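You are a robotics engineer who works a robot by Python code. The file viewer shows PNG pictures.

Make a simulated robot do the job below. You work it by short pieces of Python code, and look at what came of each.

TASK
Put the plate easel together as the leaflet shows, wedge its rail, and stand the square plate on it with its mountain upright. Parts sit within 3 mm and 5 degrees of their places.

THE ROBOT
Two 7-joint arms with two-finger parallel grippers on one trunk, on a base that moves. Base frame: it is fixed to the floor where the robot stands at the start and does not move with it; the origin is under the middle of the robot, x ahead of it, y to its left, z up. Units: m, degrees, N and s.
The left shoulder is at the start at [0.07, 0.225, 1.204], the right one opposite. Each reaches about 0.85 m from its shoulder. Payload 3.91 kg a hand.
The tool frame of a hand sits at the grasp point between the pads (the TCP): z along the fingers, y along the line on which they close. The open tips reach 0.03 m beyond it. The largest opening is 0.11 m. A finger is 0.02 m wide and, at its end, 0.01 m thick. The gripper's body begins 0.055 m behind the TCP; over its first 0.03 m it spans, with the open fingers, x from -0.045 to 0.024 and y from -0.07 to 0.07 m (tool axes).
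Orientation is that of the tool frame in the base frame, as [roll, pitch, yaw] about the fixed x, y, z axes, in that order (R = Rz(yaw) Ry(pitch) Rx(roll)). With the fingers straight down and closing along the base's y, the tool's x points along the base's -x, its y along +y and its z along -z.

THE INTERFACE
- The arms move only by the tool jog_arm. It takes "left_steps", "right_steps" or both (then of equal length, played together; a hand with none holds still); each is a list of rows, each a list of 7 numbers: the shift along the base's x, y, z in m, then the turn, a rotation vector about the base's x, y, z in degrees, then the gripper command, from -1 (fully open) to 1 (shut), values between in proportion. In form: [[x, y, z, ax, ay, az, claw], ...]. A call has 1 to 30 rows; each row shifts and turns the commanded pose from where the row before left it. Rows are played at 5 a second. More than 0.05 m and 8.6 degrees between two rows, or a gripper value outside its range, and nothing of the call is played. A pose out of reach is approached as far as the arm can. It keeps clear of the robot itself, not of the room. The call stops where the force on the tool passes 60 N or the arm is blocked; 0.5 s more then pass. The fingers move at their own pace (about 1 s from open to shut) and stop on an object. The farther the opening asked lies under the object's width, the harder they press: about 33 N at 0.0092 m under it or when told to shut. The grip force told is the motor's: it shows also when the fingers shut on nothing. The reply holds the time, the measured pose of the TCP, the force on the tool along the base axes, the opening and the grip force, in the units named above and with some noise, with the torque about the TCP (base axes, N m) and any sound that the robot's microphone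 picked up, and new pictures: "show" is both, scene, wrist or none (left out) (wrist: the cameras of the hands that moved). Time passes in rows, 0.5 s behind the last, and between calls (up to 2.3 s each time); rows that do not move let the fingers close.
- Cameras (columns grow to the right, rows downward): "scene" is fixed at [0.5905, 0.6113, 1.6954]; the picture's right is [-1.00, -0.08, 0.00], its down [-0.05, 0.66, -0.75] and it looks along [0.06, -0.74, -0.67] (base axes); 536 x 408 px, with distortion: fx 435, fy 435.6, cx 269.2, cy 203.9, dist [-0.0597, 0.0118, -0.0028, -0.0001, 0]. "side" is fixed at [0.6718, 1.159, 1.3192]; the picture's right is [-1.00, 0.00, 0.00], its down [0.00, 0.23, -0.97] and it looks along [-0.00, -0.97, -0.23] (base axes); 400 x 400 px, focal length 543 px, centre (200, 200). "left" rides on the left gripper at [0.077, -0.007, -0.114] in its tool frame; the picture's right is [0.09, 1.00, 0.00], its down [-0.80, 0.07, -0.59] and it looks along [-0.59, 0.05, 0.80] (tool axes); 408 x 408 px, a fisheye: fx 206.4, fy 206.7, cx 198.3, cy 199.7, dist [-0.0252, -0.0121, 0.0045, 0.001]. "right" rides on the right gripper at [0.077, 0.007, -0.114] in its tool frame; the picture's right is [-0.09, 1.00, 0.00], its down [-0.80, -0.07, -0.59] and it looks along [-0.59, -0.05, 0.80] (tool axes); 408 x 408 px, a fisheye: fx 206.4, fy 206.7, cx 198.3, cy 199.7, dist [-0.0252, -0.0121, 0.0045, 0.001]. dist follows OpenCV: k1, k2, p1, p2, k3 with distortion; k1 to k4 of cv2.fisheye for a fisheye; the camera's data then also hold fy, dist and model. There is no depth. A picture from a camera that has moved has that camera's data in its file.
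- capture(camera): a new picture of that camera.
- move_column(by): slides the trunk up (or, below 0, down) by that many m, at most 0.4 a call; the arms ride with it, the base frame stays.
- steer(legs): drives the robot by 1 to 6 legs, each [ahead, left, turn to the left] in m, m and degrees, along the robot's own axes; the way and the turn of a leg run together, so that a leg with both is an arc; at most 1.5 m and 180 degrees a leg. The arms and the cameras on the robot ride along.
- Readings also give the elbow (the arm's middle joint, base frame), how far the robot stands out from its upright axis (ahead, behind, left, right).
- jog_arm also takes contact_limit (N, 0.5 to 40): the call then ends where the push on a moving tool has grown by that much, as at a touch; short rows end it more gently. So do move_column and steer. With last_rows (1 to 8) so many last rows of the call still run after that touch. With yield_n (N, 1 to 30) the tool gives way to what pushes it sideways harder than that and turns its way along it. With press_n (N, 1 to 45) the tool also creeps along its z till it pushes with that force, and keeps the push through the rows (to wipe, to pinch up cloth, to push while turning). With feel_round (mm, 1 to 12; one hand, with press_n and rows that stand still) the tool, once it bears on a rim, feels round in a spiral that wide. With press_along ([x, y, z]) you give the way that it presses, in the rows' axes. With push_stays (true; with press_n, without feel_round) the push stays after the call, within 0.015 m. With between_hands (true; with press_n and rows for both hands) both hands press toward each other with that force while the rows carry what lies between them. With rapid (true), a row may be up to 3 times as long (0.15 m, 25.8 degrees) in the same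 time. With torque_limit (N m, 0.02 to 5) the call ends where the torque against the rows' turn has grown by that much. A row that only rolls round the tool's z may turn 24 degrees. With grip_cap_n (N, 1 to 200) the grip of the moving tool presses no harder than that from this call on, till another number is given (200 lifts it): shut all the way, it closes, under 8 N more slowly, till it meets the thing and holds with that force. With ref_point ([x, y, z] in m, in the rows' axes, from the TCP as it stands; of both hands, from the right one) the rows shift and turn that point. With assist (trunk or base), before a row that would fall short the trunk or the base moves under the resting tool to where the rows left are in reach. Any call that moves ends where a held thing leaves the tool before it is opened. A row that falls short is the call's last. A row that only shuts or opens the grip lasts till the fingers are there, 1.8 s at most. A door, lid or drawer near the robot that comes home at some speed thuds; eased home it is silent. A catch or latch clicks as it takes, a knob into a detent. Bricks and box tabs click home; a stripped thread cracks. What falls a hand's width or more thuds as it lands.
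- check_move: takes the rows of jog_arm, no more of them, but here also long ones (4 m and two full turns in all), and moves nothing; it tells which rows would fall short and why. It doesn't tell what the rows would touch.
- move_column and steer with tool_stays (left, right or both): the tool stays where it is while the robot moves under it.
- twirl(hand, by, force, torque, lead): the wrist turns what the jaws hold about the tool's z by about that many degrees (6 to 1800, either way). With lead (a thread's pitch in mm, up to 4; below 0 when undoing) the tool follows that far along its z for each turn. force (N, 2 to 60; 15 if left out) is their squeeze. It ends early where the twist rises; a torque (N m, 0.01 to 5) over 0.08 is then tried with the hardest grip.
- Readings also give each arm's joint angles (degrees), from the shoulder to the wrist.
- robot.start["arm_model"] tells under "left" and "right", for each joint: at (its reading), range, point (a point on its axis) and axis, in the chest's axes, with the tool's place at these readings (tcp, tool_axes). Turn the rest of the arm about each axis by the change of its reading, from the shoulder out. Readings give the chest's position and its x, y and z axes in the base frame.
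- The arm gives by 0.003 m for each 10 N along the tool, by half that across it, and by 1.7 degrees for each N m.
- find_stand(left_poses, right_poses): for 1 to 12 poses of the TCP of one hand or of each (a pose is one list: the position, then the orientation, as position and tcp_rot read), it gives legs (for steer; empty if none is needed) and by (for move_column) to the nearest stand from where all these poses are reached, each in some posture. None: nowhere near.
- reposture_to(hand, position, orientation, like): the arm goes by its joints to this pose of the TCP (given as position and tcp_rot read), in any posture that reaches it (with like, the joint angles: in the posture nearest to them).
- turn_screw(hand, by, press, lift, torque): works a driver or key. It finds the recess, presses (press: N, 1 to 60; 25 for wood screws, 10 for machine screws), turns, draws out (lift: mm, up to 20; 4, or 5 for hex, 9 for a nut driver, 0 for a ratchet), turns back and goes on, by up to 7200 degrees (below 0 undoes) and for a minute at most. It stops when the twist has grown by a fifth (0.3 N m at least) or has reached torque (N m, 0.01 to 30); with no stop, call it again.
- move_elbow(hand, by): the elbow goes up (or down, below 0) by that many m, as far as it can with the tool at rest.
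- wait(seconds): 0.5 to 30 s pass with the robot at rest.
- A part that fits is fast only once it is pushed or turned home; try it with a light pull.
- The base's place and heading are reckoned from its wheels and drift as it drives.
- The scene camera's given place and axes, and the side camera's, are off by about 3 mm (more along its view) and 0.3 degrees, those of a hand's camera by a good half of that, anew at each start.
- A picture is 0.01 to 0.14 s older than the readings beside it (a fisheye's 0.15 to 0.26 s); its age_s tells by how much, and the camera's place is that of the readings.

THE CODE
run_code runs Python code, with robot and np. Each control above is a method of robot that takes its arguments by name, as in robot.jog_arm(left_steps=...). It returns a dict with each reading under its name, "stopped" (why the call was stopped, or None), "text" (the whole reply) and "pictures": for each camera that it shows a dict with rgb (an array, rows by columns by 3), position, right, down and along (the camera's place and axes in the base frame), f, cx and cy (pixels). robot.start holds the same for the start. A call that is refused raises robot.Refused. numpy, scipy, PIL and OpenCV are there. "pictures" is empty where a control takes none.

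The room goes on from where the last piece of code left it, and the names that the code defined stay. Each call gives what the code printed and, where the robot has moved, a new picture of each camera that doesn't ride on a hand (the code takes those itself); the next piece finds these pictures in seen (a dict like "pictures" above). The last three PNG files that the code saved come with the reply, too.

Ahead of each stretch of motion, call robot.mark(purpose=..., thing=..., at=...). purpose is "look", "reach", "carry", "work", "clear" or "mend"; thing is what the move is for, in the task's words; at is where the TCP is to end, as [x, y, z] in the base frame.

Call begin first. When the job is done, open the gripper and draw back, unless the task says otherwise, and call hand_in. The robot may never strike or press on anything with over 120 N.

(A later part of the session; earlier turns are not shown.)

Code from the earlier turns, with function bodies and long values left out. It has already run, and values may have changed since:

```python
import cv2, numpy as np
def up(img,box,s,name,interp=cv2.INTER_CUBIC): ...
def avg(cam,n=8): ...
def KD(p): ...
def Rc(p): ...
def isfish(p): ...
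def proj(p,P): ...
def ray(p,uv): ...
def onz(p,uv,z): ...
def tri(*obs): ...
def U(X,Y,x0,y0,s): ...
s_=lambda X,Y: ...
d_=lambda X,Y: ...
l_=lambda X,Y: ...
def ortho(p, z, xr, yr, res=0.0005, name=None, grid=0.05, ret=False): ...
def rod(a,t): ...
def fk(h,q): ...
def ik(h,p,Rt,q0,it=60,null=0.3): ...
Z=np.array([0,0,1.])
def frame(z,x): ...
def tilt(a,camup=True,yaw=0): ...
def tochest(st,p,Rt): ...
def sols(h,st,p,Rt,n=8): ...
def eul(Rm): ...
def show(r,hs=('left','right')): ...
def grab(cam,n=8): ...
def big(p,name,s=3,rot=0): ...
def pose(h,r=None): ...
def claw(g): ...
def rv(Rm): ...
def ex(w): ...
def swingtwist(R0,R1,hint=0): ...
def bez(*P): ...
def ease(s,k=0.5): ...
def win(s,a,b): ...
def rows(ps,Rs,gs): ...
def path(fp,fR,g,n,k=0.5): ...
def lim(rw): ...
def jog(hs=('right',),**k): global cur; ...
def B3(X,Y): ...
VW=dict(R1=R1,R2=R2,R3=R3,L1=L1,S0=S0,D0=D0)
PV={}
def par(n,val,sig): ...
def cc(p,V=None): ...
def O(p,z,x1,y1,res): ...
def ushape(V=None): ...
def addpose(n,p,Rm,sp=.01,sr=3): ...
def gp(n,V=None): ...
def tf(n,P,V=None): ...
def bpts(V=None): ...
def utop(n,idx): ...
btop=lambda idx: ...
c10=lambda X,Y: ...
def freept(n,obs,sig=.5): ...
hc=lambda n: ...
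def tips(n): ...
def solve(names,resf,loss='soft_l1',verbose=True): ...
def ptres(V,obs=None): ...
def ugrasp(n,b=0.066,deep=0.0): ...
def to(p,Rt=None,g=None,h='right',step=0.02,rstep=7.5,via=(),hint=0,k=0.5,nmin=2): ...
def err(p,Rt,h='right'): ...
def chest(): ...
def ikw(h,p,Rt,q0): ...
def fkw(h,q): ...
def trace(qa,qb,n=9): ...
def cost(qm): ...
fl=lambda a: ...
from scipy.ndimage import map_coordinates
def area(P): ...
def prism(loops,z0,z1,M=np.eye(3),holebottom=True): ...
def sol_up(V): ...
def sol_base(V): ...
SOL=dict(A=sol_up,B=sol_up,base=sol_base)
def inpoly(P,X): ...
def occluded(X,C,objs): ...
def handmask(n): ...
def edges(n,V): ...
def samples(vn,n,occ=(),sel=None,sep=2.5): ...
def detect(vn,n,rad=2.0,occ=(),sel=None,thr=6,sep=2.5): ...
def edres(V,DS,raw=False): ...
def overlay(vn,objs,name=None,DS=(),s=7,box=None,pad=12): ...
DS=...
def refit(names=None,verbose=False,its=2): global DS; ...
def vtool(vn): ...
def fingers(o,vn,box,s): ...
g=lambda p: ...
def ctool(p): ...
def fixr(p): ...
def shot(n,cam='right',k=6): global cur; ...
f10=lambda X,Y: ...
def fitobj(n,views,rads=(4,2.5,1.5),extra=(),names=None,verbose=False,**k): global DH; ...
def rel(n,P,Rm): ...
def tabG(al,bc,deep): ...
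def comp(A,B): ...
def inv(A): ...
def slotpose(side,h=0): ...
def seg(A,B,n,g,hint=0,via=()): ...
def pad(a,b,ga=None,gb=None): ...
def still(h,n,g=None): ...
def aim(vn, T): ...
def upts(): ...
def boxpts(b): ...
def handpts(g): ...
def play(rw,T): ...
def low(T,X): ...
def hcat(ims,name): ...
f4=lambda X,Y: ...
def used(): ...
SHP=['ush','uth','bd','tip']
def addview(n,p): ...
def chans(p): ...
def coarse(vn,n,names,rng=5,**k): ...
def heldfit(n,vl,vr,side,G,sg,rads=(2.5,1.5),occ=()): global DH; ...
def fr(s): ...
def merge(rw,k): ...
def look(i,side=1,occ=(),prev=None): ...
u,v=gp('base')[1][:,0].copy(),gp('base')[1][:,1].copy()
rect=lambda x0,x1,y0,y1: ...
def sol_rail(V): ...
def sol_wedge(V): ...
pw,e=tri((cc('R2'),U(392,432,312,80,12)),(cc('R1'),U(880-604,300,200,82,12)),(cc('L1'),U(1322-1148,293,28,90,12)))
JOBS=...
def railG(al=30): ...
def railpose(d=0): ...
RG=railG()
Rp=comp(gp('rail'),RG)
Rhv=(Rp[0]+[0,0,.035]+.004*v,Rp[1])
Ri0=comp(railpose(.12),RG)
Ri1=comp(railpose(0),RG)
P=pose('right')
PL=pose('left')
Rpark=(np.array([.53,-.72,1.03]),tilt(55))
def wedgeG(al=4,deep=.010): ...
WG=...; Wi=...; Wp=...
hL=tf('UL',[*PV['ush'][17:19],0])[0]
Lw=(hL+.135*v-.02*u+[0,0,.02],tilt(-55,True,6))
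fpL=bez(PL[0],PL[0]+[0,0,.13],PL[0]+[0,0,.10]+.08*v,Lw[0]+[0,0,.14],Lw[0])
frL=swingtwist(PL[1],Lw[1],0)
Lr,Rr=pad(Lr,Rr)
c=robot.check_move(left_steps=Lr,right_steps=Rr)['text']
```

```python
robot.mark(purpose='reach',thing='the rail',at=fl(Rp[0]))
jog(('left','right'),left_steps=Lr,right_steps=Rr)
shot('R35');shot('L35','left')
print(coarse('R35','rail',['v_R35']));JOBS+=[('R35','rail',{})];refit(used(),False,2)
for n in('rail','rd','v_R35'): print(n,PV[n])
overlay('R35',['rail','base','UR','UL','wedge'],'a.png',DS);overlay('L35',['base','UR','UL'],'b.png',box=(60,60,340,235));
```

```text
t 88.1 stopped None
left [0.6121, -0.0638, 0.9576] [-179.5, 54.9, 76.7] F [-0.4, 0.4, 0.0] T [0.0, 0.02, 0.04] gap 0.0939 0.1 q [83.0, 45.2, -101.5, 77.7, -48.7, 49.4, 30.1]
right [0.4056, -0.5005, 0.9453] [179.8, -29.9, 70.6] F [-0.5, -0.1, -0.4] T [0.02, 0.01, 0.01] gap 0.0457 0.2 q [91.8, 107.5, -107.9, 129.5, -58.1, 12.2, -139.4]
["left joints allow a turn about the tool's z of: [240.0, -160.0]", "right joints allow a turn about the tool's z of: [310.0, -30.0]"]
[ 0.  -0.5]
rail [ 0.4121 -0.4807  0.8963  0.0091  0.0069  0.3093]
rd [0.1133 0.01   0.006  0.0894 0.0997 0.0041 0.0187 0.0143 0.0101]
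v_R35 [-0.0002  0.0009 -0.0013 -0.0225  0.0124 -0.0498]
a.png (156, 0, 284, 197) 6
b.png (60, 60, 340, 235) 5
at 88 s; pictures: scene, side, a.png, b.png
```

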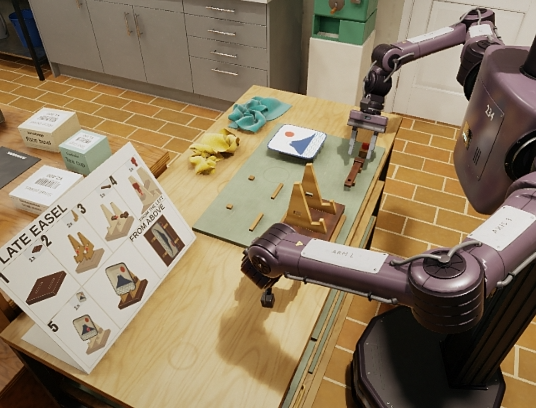

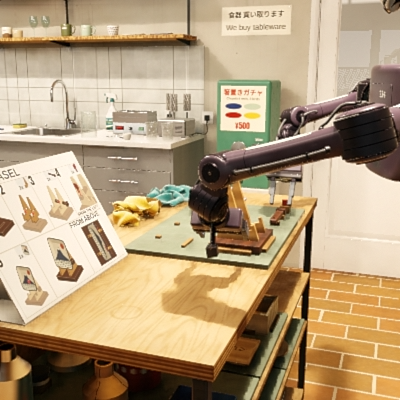

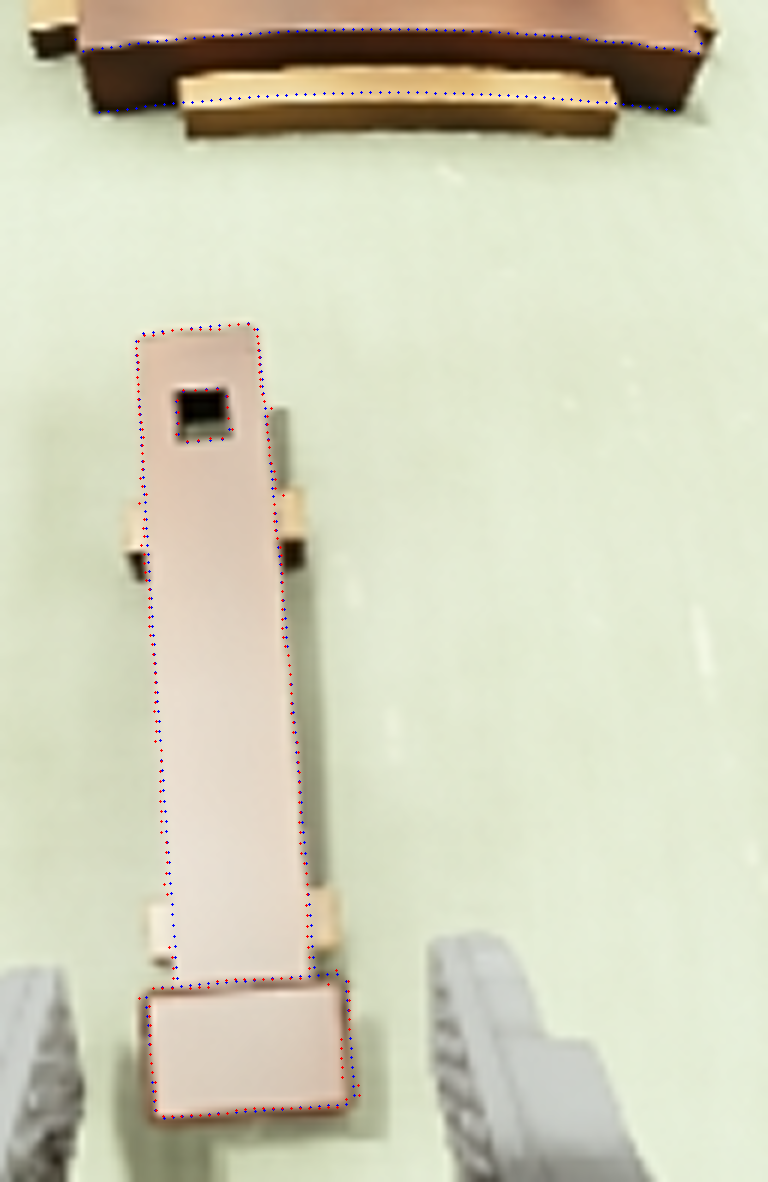

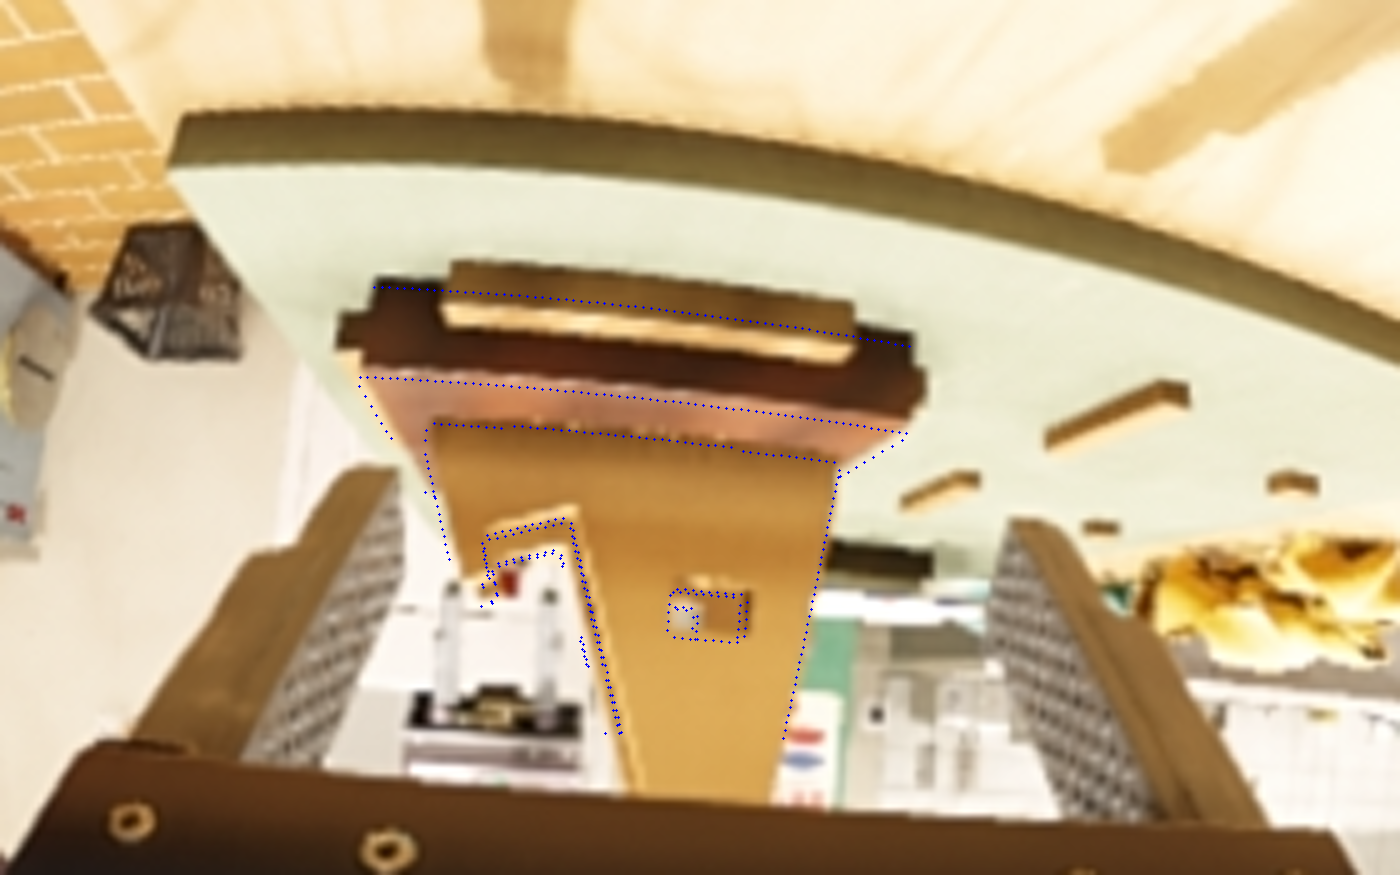

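```python
cur=VW['L35']['r'];RG=(railG()[0]+[-.0005,0,0],railG()[1]);T=aim('R35',comp(gp('rail'),RG))
rw=to(*T,step=.012,k=1);print(robot.check_move(right_steps=rw)['text'])
jog(right_steps=rw);shot('R36');PV['v_R36']=PV['v_R35'].copy();coarse('R36','rail',['v_R36'])
fitobj('rail',['R36'],rads=(2.5,1.5),names=['v_R36']);G0=comp(inv(gp('rail')),vtool('R36'));print('tool in rail, off by',(G0[0]-RG[0])*1e3,rv(G0[1]@RG[1].T))
if np.linalg.norm(G0[0]-RG[0])<.004:
    d=gp('rail')[1]@((RG[0]-G0[0])*[1,1,0])
    jog(right_steps=[fl(d)+[0,0,0,claw(.034)],[0]*6+[1]]);shot('R37');PV['v_R37']=PV['v_R36'].copy()
    addpose('HR',*gp('rail'),[.002,.002,.0003],[.3,.3,1]);SOL['HR']=sol_rail;fitobj('HR',['R37'],rads=(3,2,1.5),names=['HR','v_R37'])
    G0=comp(inv(gp('HR')),vtool('R37'));print('tool in rail, off by',(G0[0]-RG[0])*1e3,rv(G0[1]@RG[1].T));overlay('R37',['HR'],'a.png',DH,pad=30,s=5)
```

```text
every row is in reach
t 89.4 stopped None
right [0.4021, -0.5065, 0.9091] [-179.9, -30.1, 70.6] F [-0.1, 0.4, -0.6] T [0.0, -0.04, -0.02] gap 0.0457 0.0 q [87.9, 105.4, -112.7, 125.8, -51.1, 10.4, -143.4]
["right joints allow a turn about the tool's z of: [320.0, -30.0]"]
[('R36', 'rail', 267, np.float64(0.43))]
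tool in rail, off by [0.1415 0.7209 1.8671] [-0.1269 -0.1626  0.096 ]
t 90.6 stopped None
right [0.4032, -0.5071, 0.9095] [-179.8, -30.2, 70.6] F [-0.5, 0.7, 0.1] T [-0.02, 0.01, 0.01] gap 0.029 32.5 q [87.9, 105.1, -112.7, 125.5, -51.1, 10.6, -143.3]
["right joints allow a turn about the tool's z of: [320.0, -30.0]"]
[('R37', 'HR', 231, np.float64(0.37))]
tool in rail, off by [-0.7515  0.2208 -0.3368] [ 0.1729 -0.2363 -0.3889]
a.png (143, 0, 245, 208) 5
at 91 s; pictures: scene, side, a.png
```

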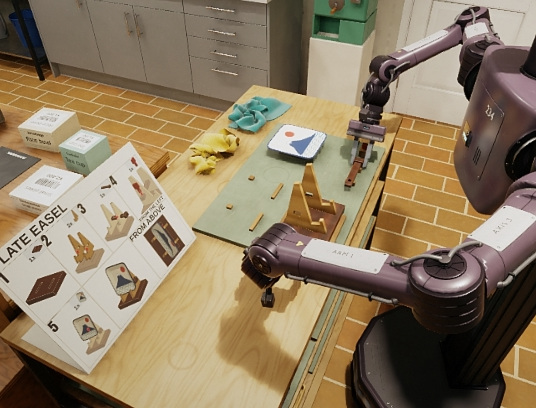

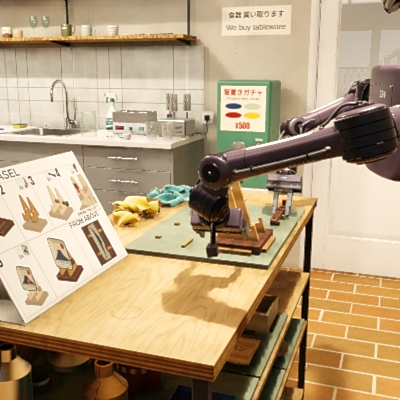

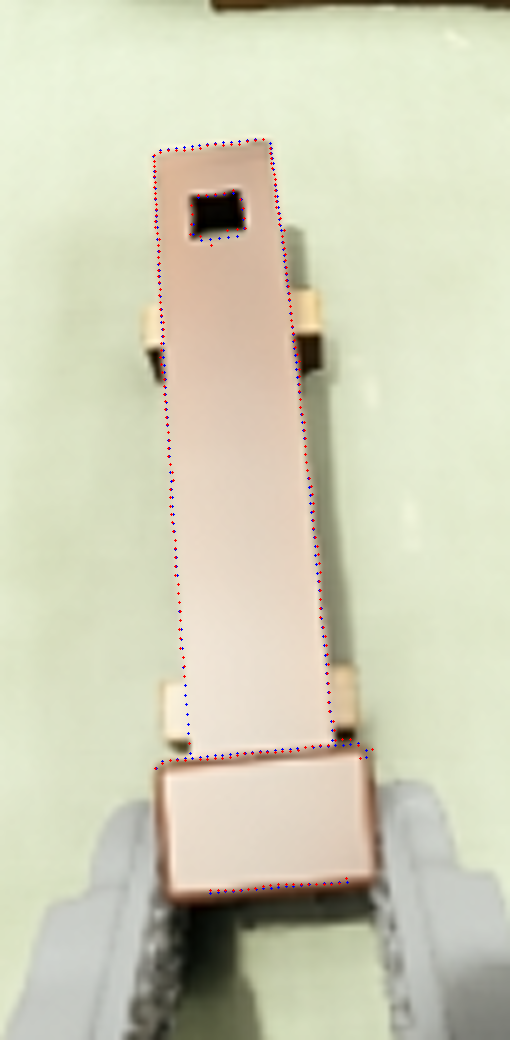

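```python
P,Rm=pose('right');T=comp(railpose(.1133+.007),G0)
rw=to(*T,via=[P+[0,0,.05],T[0]-.025*v+[0,0,.003]],step=.02,k=1)+still('right',1);print(lim(rw),robot.check_move(right_steps=rw)['text'])
robot.mark(purpose='carry',thing='the rail',at=fl(comp(railpose(0),G0)[0]))
jog(right_steps=rw);shot('R38');shot('L38','left')
print(coarse('R38','base',['v_R38'],sel=[0,1,2,3],occ=['UR','UL']),coarse('L38','UL',['v_L38'],occ=['base']))
addpose('HR',*comp(vtool('R38'),inv(G0)),.005,2)
overlay('R38',['HR','base','UR','UL'],'a.png');overlay('L38',['HR','base','UR','UL'],'b.png',box=(120,100,280,225),s=9);
```

```text
(16, np.float64(0.0191), np.float64(0.12)) every row is in reach
t 94.1 stopped None
right [0.5063, -0.4175, 0.9552] [-179.6, -30.5, 69.5] F [-0.6, 0.8, 0.0] T [-0.01, 0.0, 0.0] gap 0.0289 33.2 q [92.4, 80.8, -106.8, 121.1, -51.0, 8.6, -119.8]
["right joints allow a turn about the tool's z of: [290.0, -50.0]"]
[0.  0.5] [0. 0.]
a.png (98, 0, 242, 190) 6
b.png (120, 100, 280, 225) 9
at 94 s; pictures: scene, side, a.png, b.png
```

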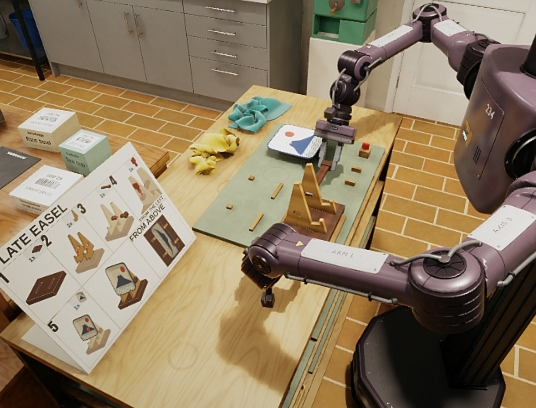

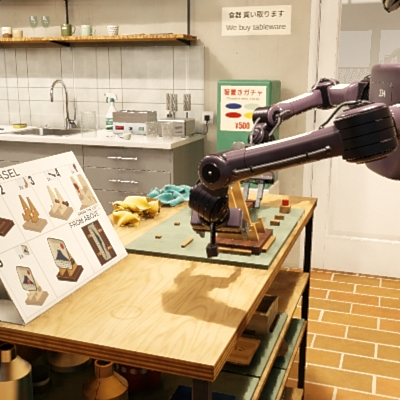

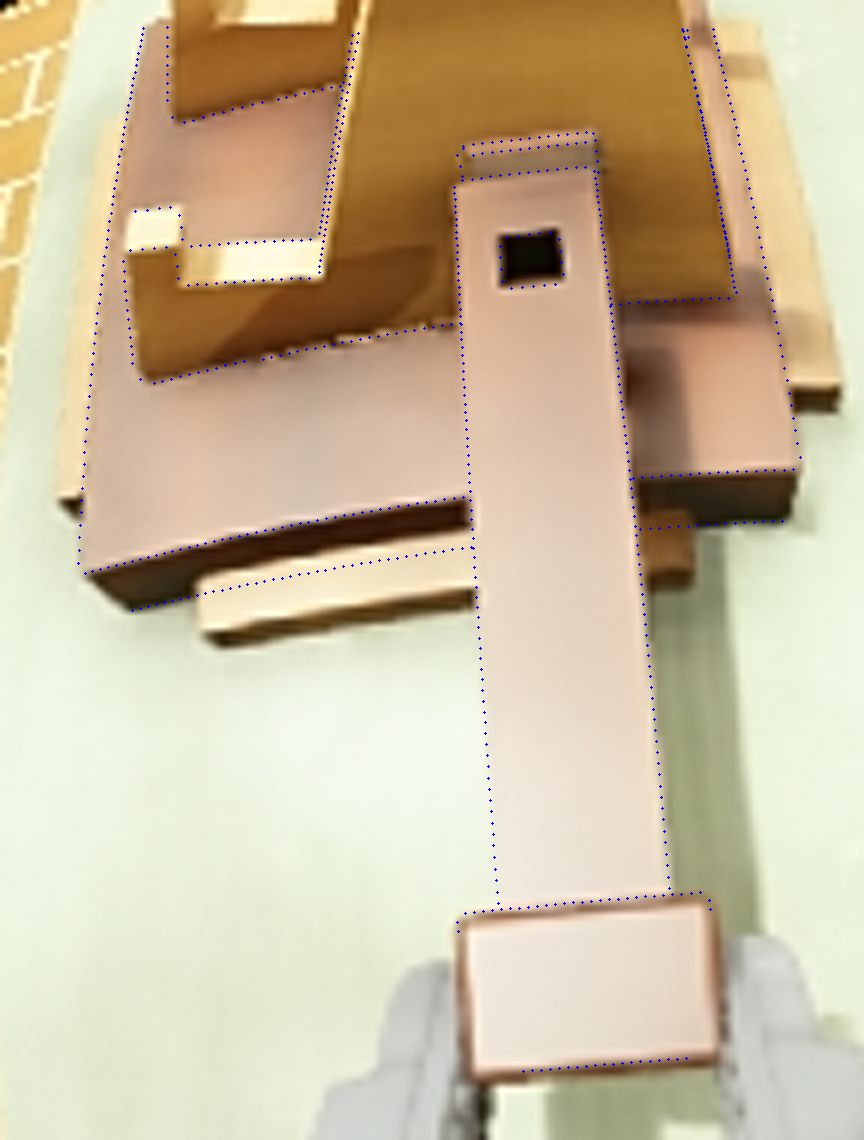

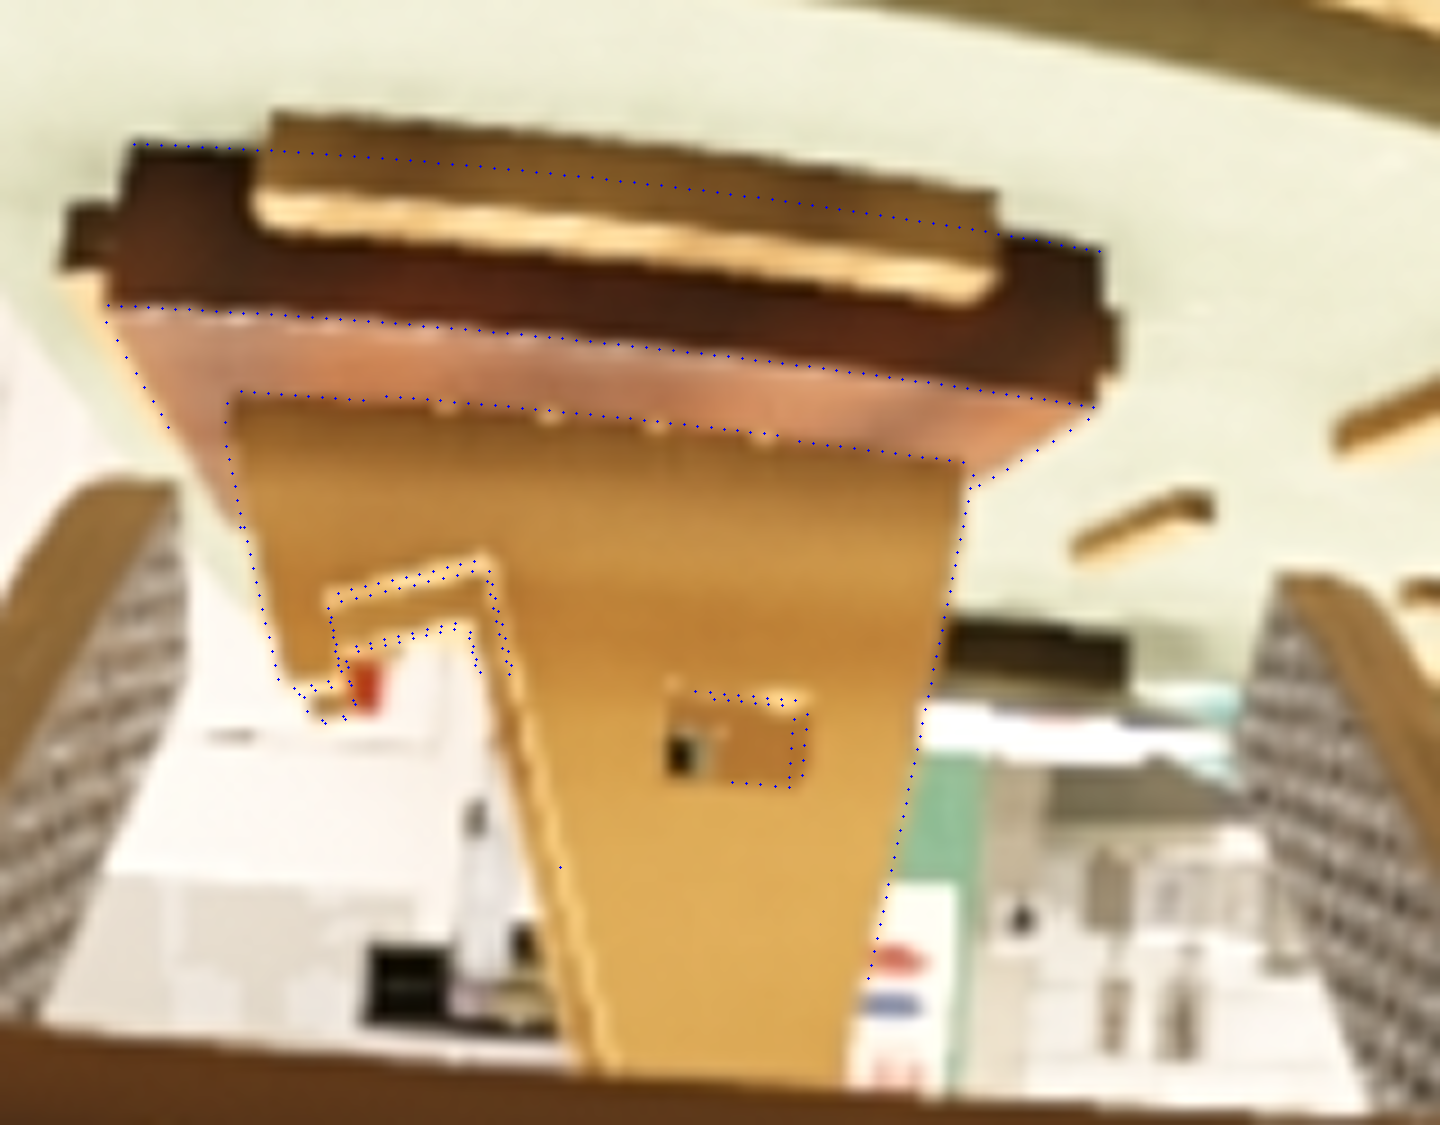

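```python
def vtoolV(vn,V):
    q=cc(vn,V);V0=dict(V);V0['v_'+vn]=np.zeros(6);q0=cc(vn,V0);dR=Rc(q).T@Rc(q0);P,Rm=pose(VW[vn]['cam'],VW[vn]['r']);return q['position']+dR@(P-q0['position']),dR@Rm
def slotprior(V):
    o=[]
    for n,s in(('UL',1),('UR',-1)):
        a,b=comp(inv(slotpose(s)),gp(n,V));o+=[a/[.0003,.0001,.0003],rv(b)/[1,.3,.1]]
    return np.concatenate(o)
for n,s in(('UL',1),('UR',-1)): addpose(n,*slotpose(s),.005,3)
def railfit(i,G,sg=np.array([.0004,.0003,.0004,.2,.25,.3]),rads=(3,2,1.5)):
    global DH
    a,b='R%d'%i,'L%d'%i
    def prior(V): p,q=comp(inv(gp('HR',V)),vtoolV(a,V));return np.r_[p-G[0],rv(q@G[1].T)]/sg
    al=['HR','UR','UL','base'];oc=lambda n:[x for x in al if x!=n]
    for rad in rads:
        DH=[detect(w,n,rad=rad,occ=oc(n),sel=[0,1,2,3] if n=='base' else None) for w,n in[(a,'HR'),(a,'UR'),(a,'UL'),(a,'base'),(b,'UL'),(b,'base'),(b,'HR')]]
        solve(['HR','UR','UL','v_'+a,'v_'+b],lambda V:np.r_[edres(V,DH),prior(V),slotprior(V)],verbose=False)
    print([(d['v'],d['n'],len(e),e.std().round(2)) for d,e in zip(DH,edres(PV,DH,True)) if len(e)],prior(PV).round(1),slotprior(PV).round(1))
    p,q=comp(inv(railpose()),gp('HR'));tip=p+q@[PV['rd'][0],0,0];print('shoulder',p*1e3,'rot',rv(q),'tip',tip*1e3);return p,tip
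railfit(38,G0);overlay('R38',['HR','base','UR','UL'],'a.png',DH,box=(110,0,240,90),s=11);
```

```text
[('R38', 'HR', 226, np.float64(0.33)), ('R38', 'UR', 97, np.float64(0.32)), ('R38', 'UL', 21, np.float64(0.21)), ('R38', 'base', 165, np.float64(0.25)), ('L38', 'UL', 87, np.float64(0.39)), ('L38', 'base', 86, np.float64(0.26))] [-0.1 -0.  -0.4  0.   0.1 -0. ] [ 1.9  1.1  0.6  1.2  0.  -0.2 -0.8 -0.1 -0.7  0.2  0.5  0.2]
shoulder [-121.7468   -0.107     0.298 ] rot [ 0.2591 -0.3171  0.4228] tip [-8.4541  0.7275  0.9269]
a.png (110, 0, 240, 90) 11
at 94 s; pictures: a.png
```

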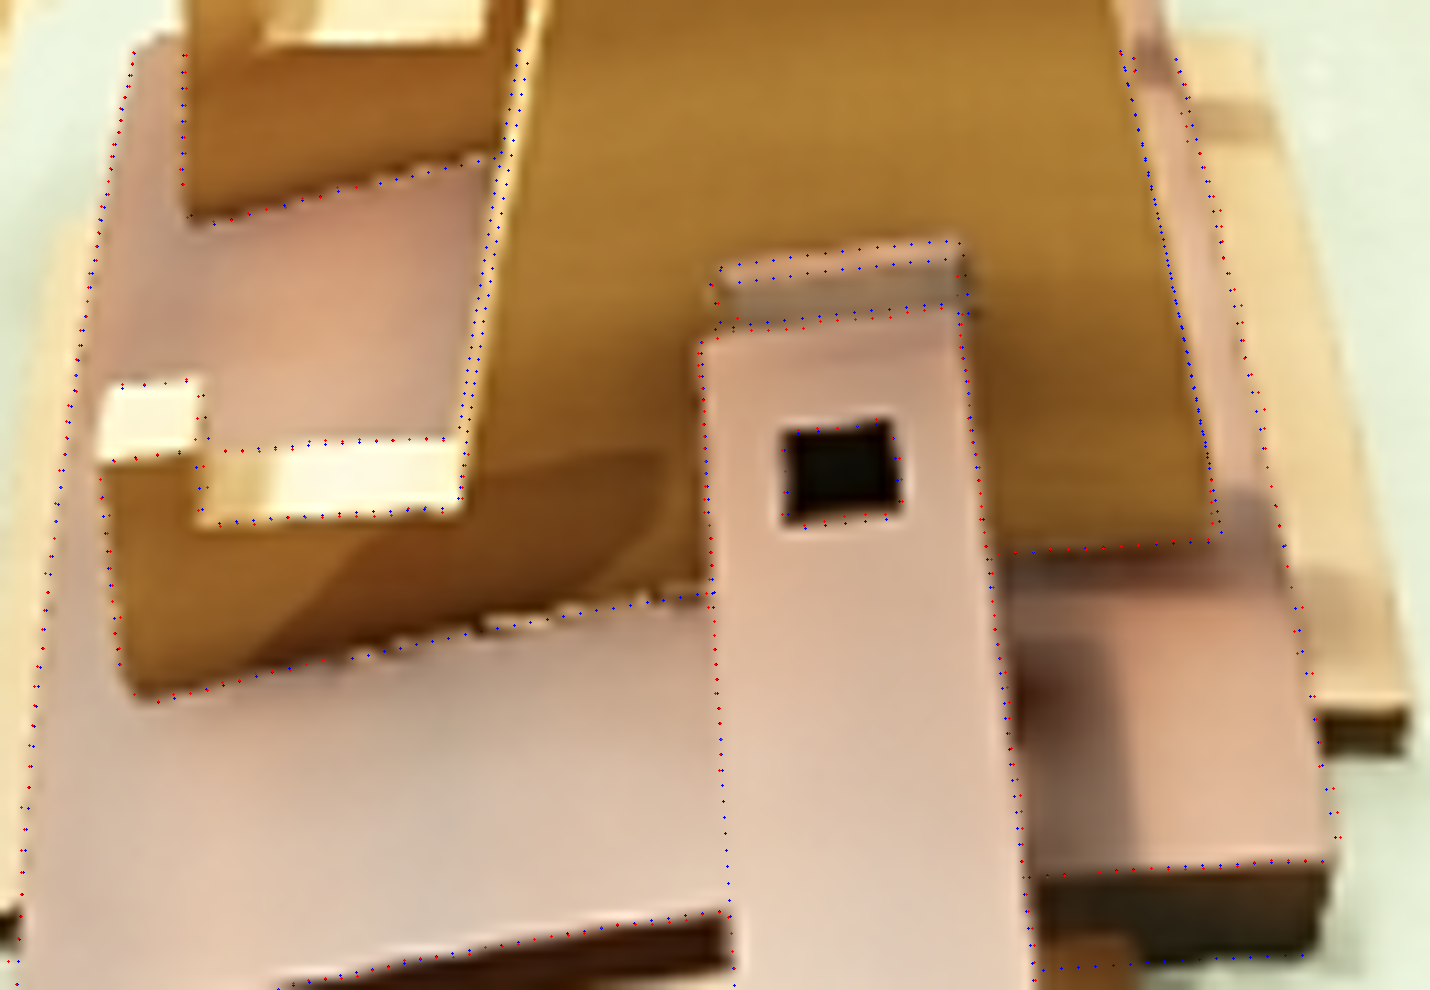

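```python
cur=VW['L38']['r'];ax=railpose()[1][:,0]
T=aim('R38',comp(railpose(.1133+.004),G0))
rw=to(*T)+[fl(ax*.0025)+[0,0,0,1]]*4+[fl(ax*.005)+[0,0,0,1]]*14
robot.mark(purpose='work',thing='the rail',at=fl(comp(railpose(0),G0)[0]))
jog(right_steps=rw+still('right',1),contact_limit=3)
def raillook(i,j):
    shot('R%d'%i);shot('L%d'%i,'left');PV['v_R%d'%i]=PV['v_R%d'%j].copy();PV['v_L%d'%i]=PV['v_L%d'%j].copy()
    addpose('HR',*comp(vtool('R%d'%i),inv(G0)),.005,2)
    print(coarse('R%d'%i,'base',['v_R%d'%i],sel=[0,1,2,3],occ=['UR','UL','HR']))
    addpose('HR',*comp(vtool('R%d'%i),inv(G0)),.005,2);o=railfit(i,G0)
    overlay('R%d'%i,['HR','base','UR','UL'],'a.png',DH);overlay('L%d'%i,['HR','base','UR','UL'],'b.png',DH,box=(170,150,250,210),s=12);return o
raillook(39,38)
```

```text
t 98.5 stopped stopped in row 19 (right hand): the force on the tool changed by as much as was asked; the commanded pose now lies on the row's line, as far along as the tool got
right [0.532, -0.3499, 0.9555] [179.8, -30.3, 69.2] F [1.4, -0.3, -0.6] T [0.02, -0.04, -0.05] gap 0.0289 32.7 q [93.6, 67.4, -107.9, 120.0, -47.6, 3.0, -108.3]
["right joints allow a turn about the tool's z of: [280.0, -60.0]", "stopped in row 19 (right hand): the force on the tool changed by as much as was asked; the commanded pose now lies on the row's line, as far along as the tool got"]
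[0.5 0. ]
[('R39', 'HR', 99, np.float64(0.45)), ('R39', 'UR', 266, np.float64(0.3)), ('R39', 'UL', 91, np.float64(0.25)), ('R39', 'base', 256, np.float64(0.35)), ('L39', 'UL', 80, np.float64(0.35)), ('L39', 'base', 85, np.float64(0.25))] [-0.1  0.1  0.1  0.   0.1 -0.2] [ 1.2  0.8  0.4  0.7  0.  -0.  -1.  -0.  -0.1  0.6 -0.8  0.1]
shoulder [-47.5608   0.6063  -0.4388] rot [-0.2564 -0.1192 -0.2912] tip [65.7351  0.0309 -0.2018]
a.png (96, 0, 251, 190) 6
b.png (170, 150, 250, 210) 12
at 99 s; pictures: scene, side, a.png, b.png
```

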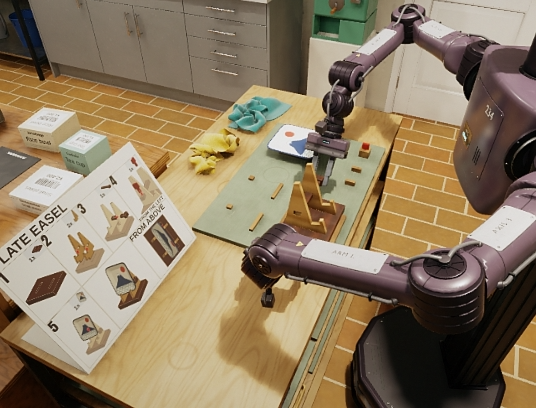

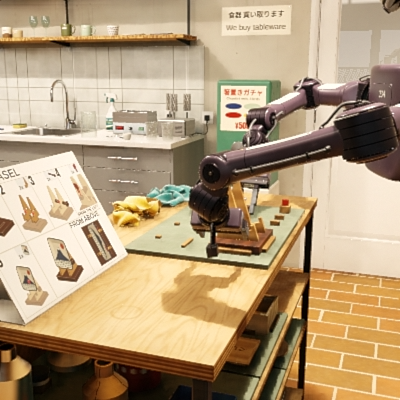

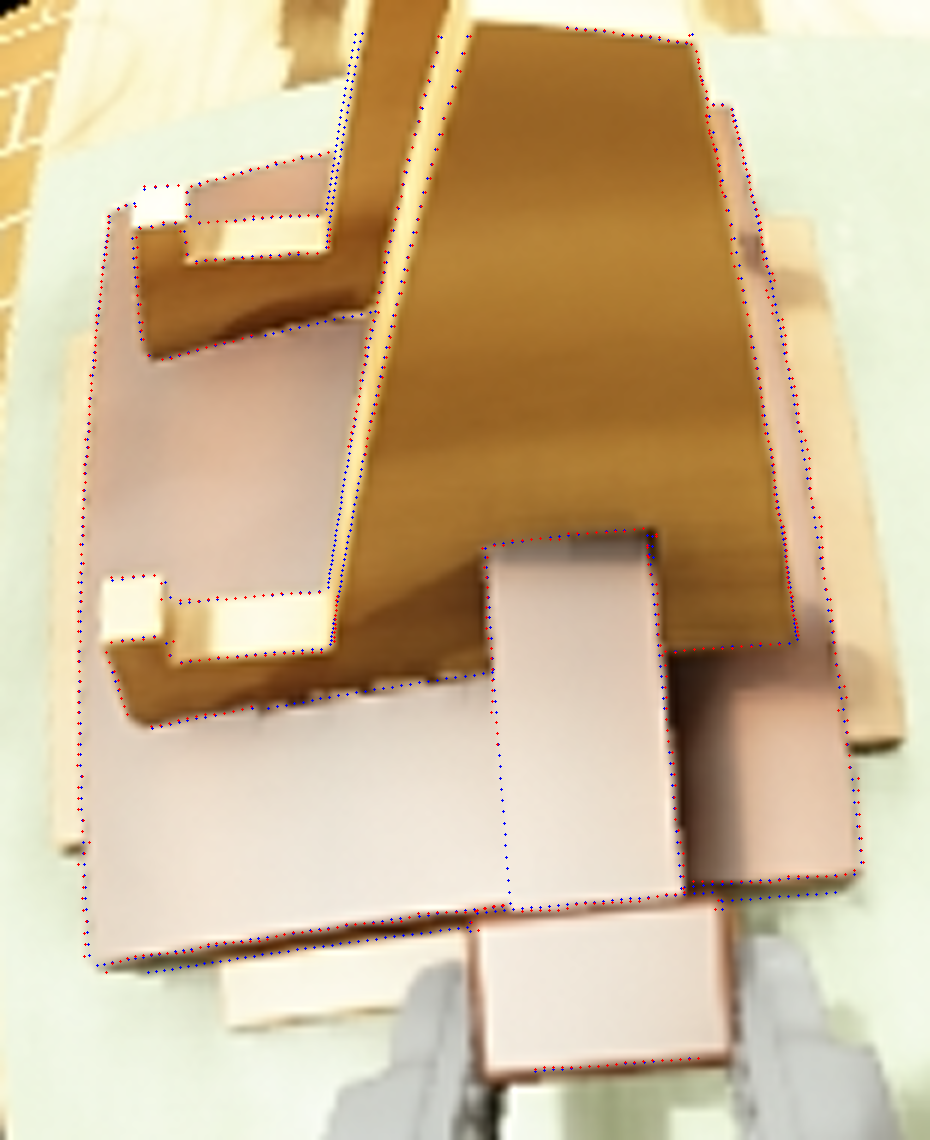

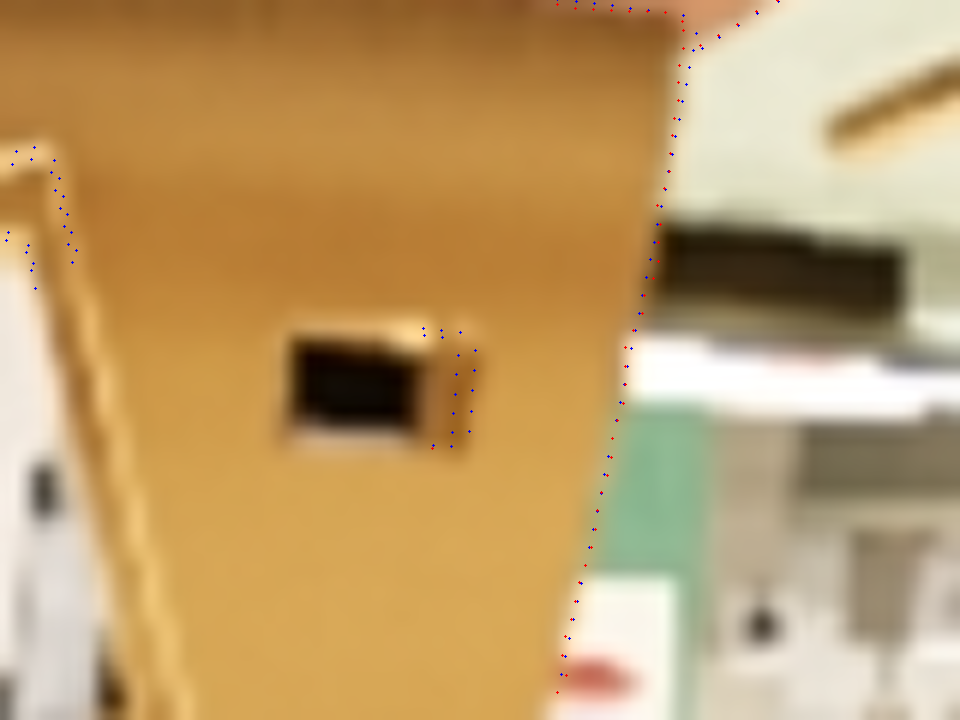

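```python
cur=VW['L39']['r'];Rr_=railpose()[1];ax=Rr_[:,0]
rw=[fl(Rr_@[.004,-.00015,.00015])+[0,0,0,1]]*3+[fl(ax*.003)+[0,0,0,1]]*3+[fl(ax*.005)+[0,0,0,1]]*4+[fl(ax*.002)+[0,0,0,1]]*2+[fl(ax*.001)+[0,0,0,1]]*3
jog(right_steps=rw+still('right',1),contact_limit=4.5);raillook(40,39)
```

```text
t 101.9 stopped None
right [0.5472, -0.305, 0.9571] [179.8, -30.3, 69.3] F [1.0, -1.7, 2.4] T [-0.02, 0.01, -0.01] gap 0.0289 32.7 q [92.1, 58.3, -106.0, 116.7, -47.1, 0.8, -102.8]
["right joints allow a turn about the tool's z of: [280.0, -70.0]"]
[ 0.  -0.5]
[('R40', 'HR', 62, np.float64(0.54)), ('R40', 'UR', 157, np.float64(0.63)), ('R40', 'UL', 160, np.float64(0.45)), ('R40', 'base', 242, np.float64(0.38)), ('L40', 'UL', 81, np.float64(0.46)), ('L40', 'base', 86, np.float64(0.26)), ('L40', 'HR', 2, np.float64(0.05))] [-0.  -0.1 -0.4  0.1  1.1  0.6] [ 1.5  0.6 -0.3 -2.  -3.1 -0.3 -1.1  0.3 -0.3  0.4 -3.6  0.2]
shoulder [-0.2814  0.1567 -0.5662] rot [-0.2544 -0.6219 -0.1646] tip [113.0091  -0.1659   0.6642]
a.png (96, 0, 252, 217) 5
b.png (170, 150, 250, 210) 12
at 102 s; pictures: scene, side, a.png, b.png
```

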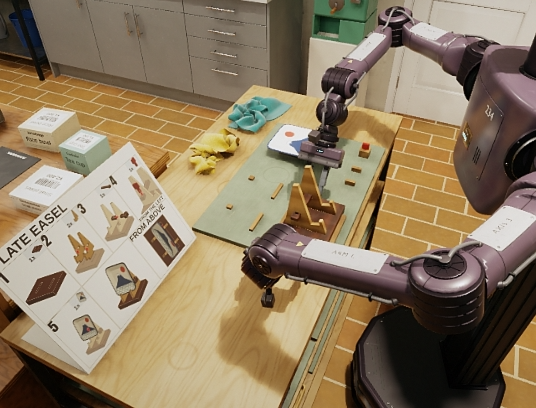

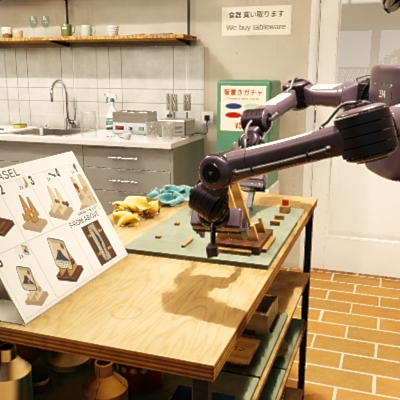

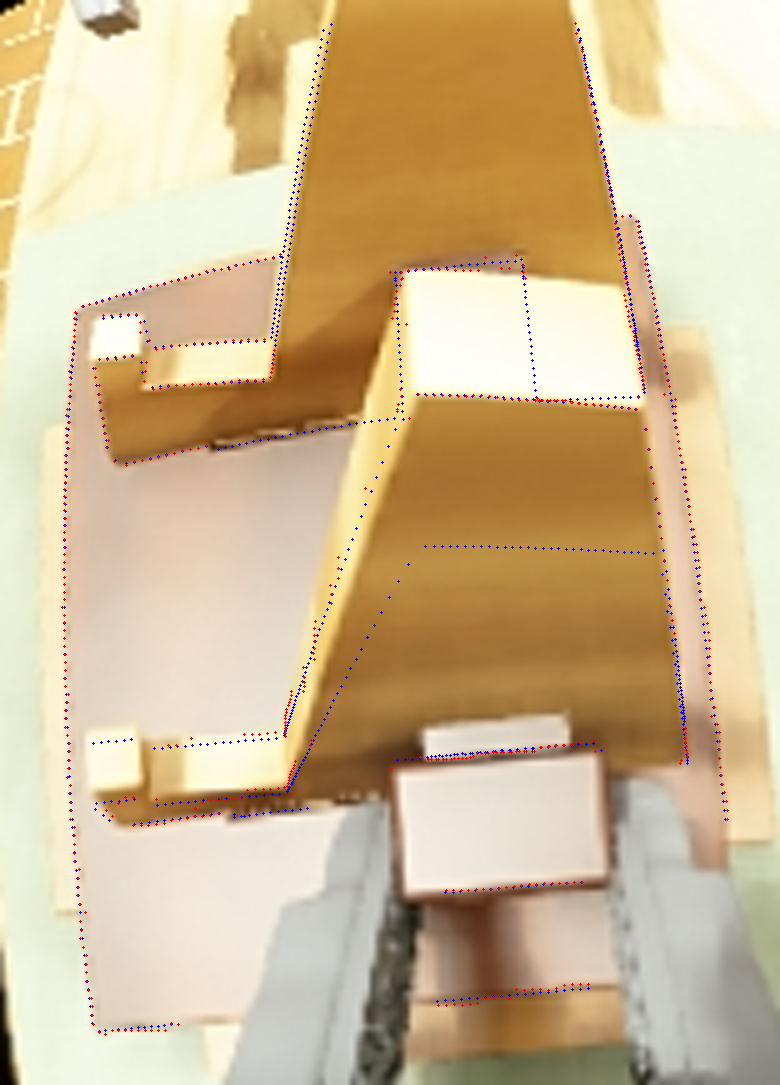

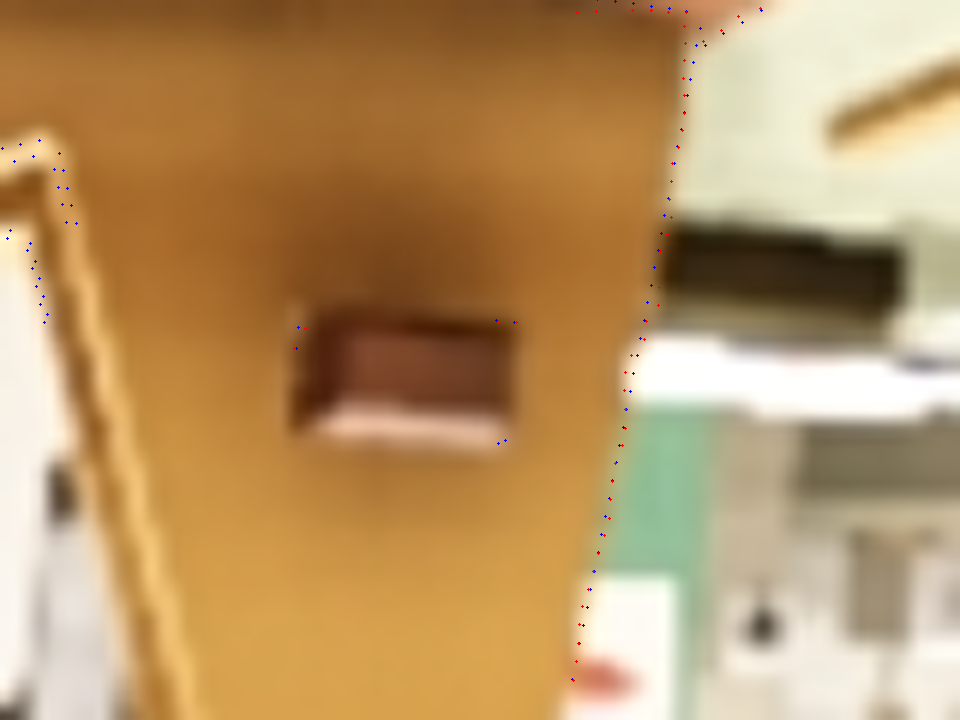

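```python
def leanfit(vn,n,side,occ,rng=np.arange(-7,7.01,.25)):
    best=[]
    for t in rng:
        p,Rm=slotpose(side);piv=np.array([0,-.006,0]);R2_=Rm@ex([t,0,0]);addpose(n,p+Rm@piv-R2_@piv+Z*.005*abs(np.radians(t)),R2_,.001,1)
        I,T,uv,nr,_=samples(vn,n,occ,sep=-1);ch=chans(VW[vn]);a=uv+1.2*nr;b=a-2.4*nr
        g=np.sqrt(sum((map_coordinates(c,[a[:,1],a[:,0]],order=1)-map_coordinates(c,[b[:,1],b[:,0]],order=1))**2 for c in ch));best.append((np.sqrt(g).mean(),t,gp(n)))
    s,t,T=max(best,key=lambda x:x[0]);addpose(n,*T,.001,1);return t
def easel(vs,extra=()):
    global DH
    print('leans',leanfit(vs[0],'UR',-1,['base']),leanfit(vs[0],'UL',1,['base','UR']))
    al=['HR','UR','UL','base'];oc=lambda n:[x for x in al if x!=n]
    for rad in(2.5,1.5):
        DH=[detect(w,n,rad=rad,occ=oc(n),sel=[0,1,2,3] if n=='base' else None) for w in vs for n in al]
        solve(['HR','UR','UL']+['v_'+w for w in vs],lambda V:edres(V,DH),verbose=False)
    for n,s in(('UL',1),('UR',-1)): a,b=comp(inv(slotpose(s)),gp(n));print(n,'off',a*1e3,'rot',rv(b),'at hole',(a+b@[.026,.045,0]-[.026,.045,0])*1e3)
    N=(slotpose(-1)[0]+slotpose(-1)[1]@[*PV['ush'][17:19],.005],gp('base')[1]@np.c_[[0,1,0],[-1,0,0],[0,0,1]]);a,b=comp(inv(N),gp('HR'));print('rail off',a*1e3,rv(b))
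addpose('HR',*gp('HR'),.001,.4);easel(['R40','L40']);overlay('R40',['HR','base','UR','UL'],'a.png',DH);
```

```text
leans -3.25 -1.25
UL off [ 0.5833  0.7522 -0.0595] rot [-1.7661 -0.6836 -0.3954] at hole [ 0.8996  0.5551 -1.1316]
UR off [-0.2727 -0.3344 -0.7806] rot [-3.2435  0.3716  0.0678] at hole [-0.3348 -0.3805 -3.4959]
rail off [-0.8635  0.744  -0.5493] [-0.2854 -0.6962 -0.9276]
a.png (96, 0, 252, 217) 5
at 102 s; pictures: a.png
```

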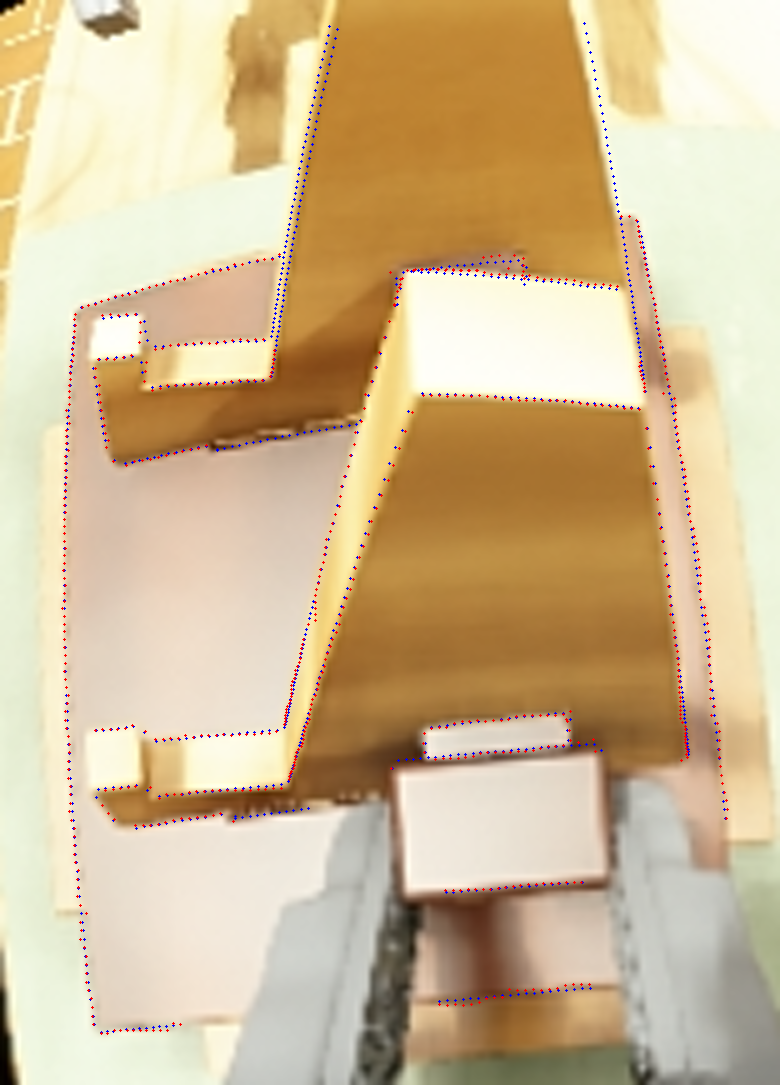

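```python
cur=VW['L40']['r']
jog(right_steps=[fl(v*.00125+[0,0,.00005])+[0,0,0,1]]*4+still('right',1),contact_limit=4)
def easellook(i,j,held=True):
    a,b='R%d'%i,'L%d'%i;shot(a);shot(b,'left');PV['v_'+a]=PV['v_R%d'%j].copy();PV['v_'+b]=PV['v_L%d'%j].copy()
    coarse(a,'base',['v_'+a],sel=[0,1,2,3],occ=['UR','UL','HR'])
    addpose('HR',*(comp(vtool(a),inv(G0)) if held else gp('HR')),.001,.4);easel([a,b]);overlay(a,['HR','base','UR','UL'],'a.png',DH)
easellook(41,40)
```

```text
t 103.5 stopped stopped in row 5 (right hand): the force on the tool changed by as much as was asked; the commanded pose now lies on the row's line, as far along as the tool got
right [0.5499, -0.3007, 0.9571] [179.8, -30.2, 69.3] F [0.5, -1.8, -0.7] T [-0.09, 0.0, 0.01] gap 0.0289 32.5 q [92.0, 57.5, -105.7, 116.5, -47.3, 0.6, -102.2]
["right joints allow a turn about the tool's z of: [280.0, -70.0]", "stopped in row 5 (right hand): the force on the tool changed by as much as was asked; the commanded pose now lies on the row's line, as far along as the tool got"]
leans -3.75 2.5
UL off [ 0.4805  0.2464 -0.055 ] rot [ 1.4975 -0.6994 -0.4249] at hole [0.8043 0.0329 1.4378]
UR off [-0.4654  0.5196 -0.6907] rot [-3.2998  0.1716  0.1075] at hole [-0.5539  0.4914 -3.3601]
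rail off [2.56   0.246  0.2164] [-0.3321 -0.414  -0.349 ]
a.png (96, 0, 252, 220) 5
at 103 s; pictures: scene, side, a.png
```

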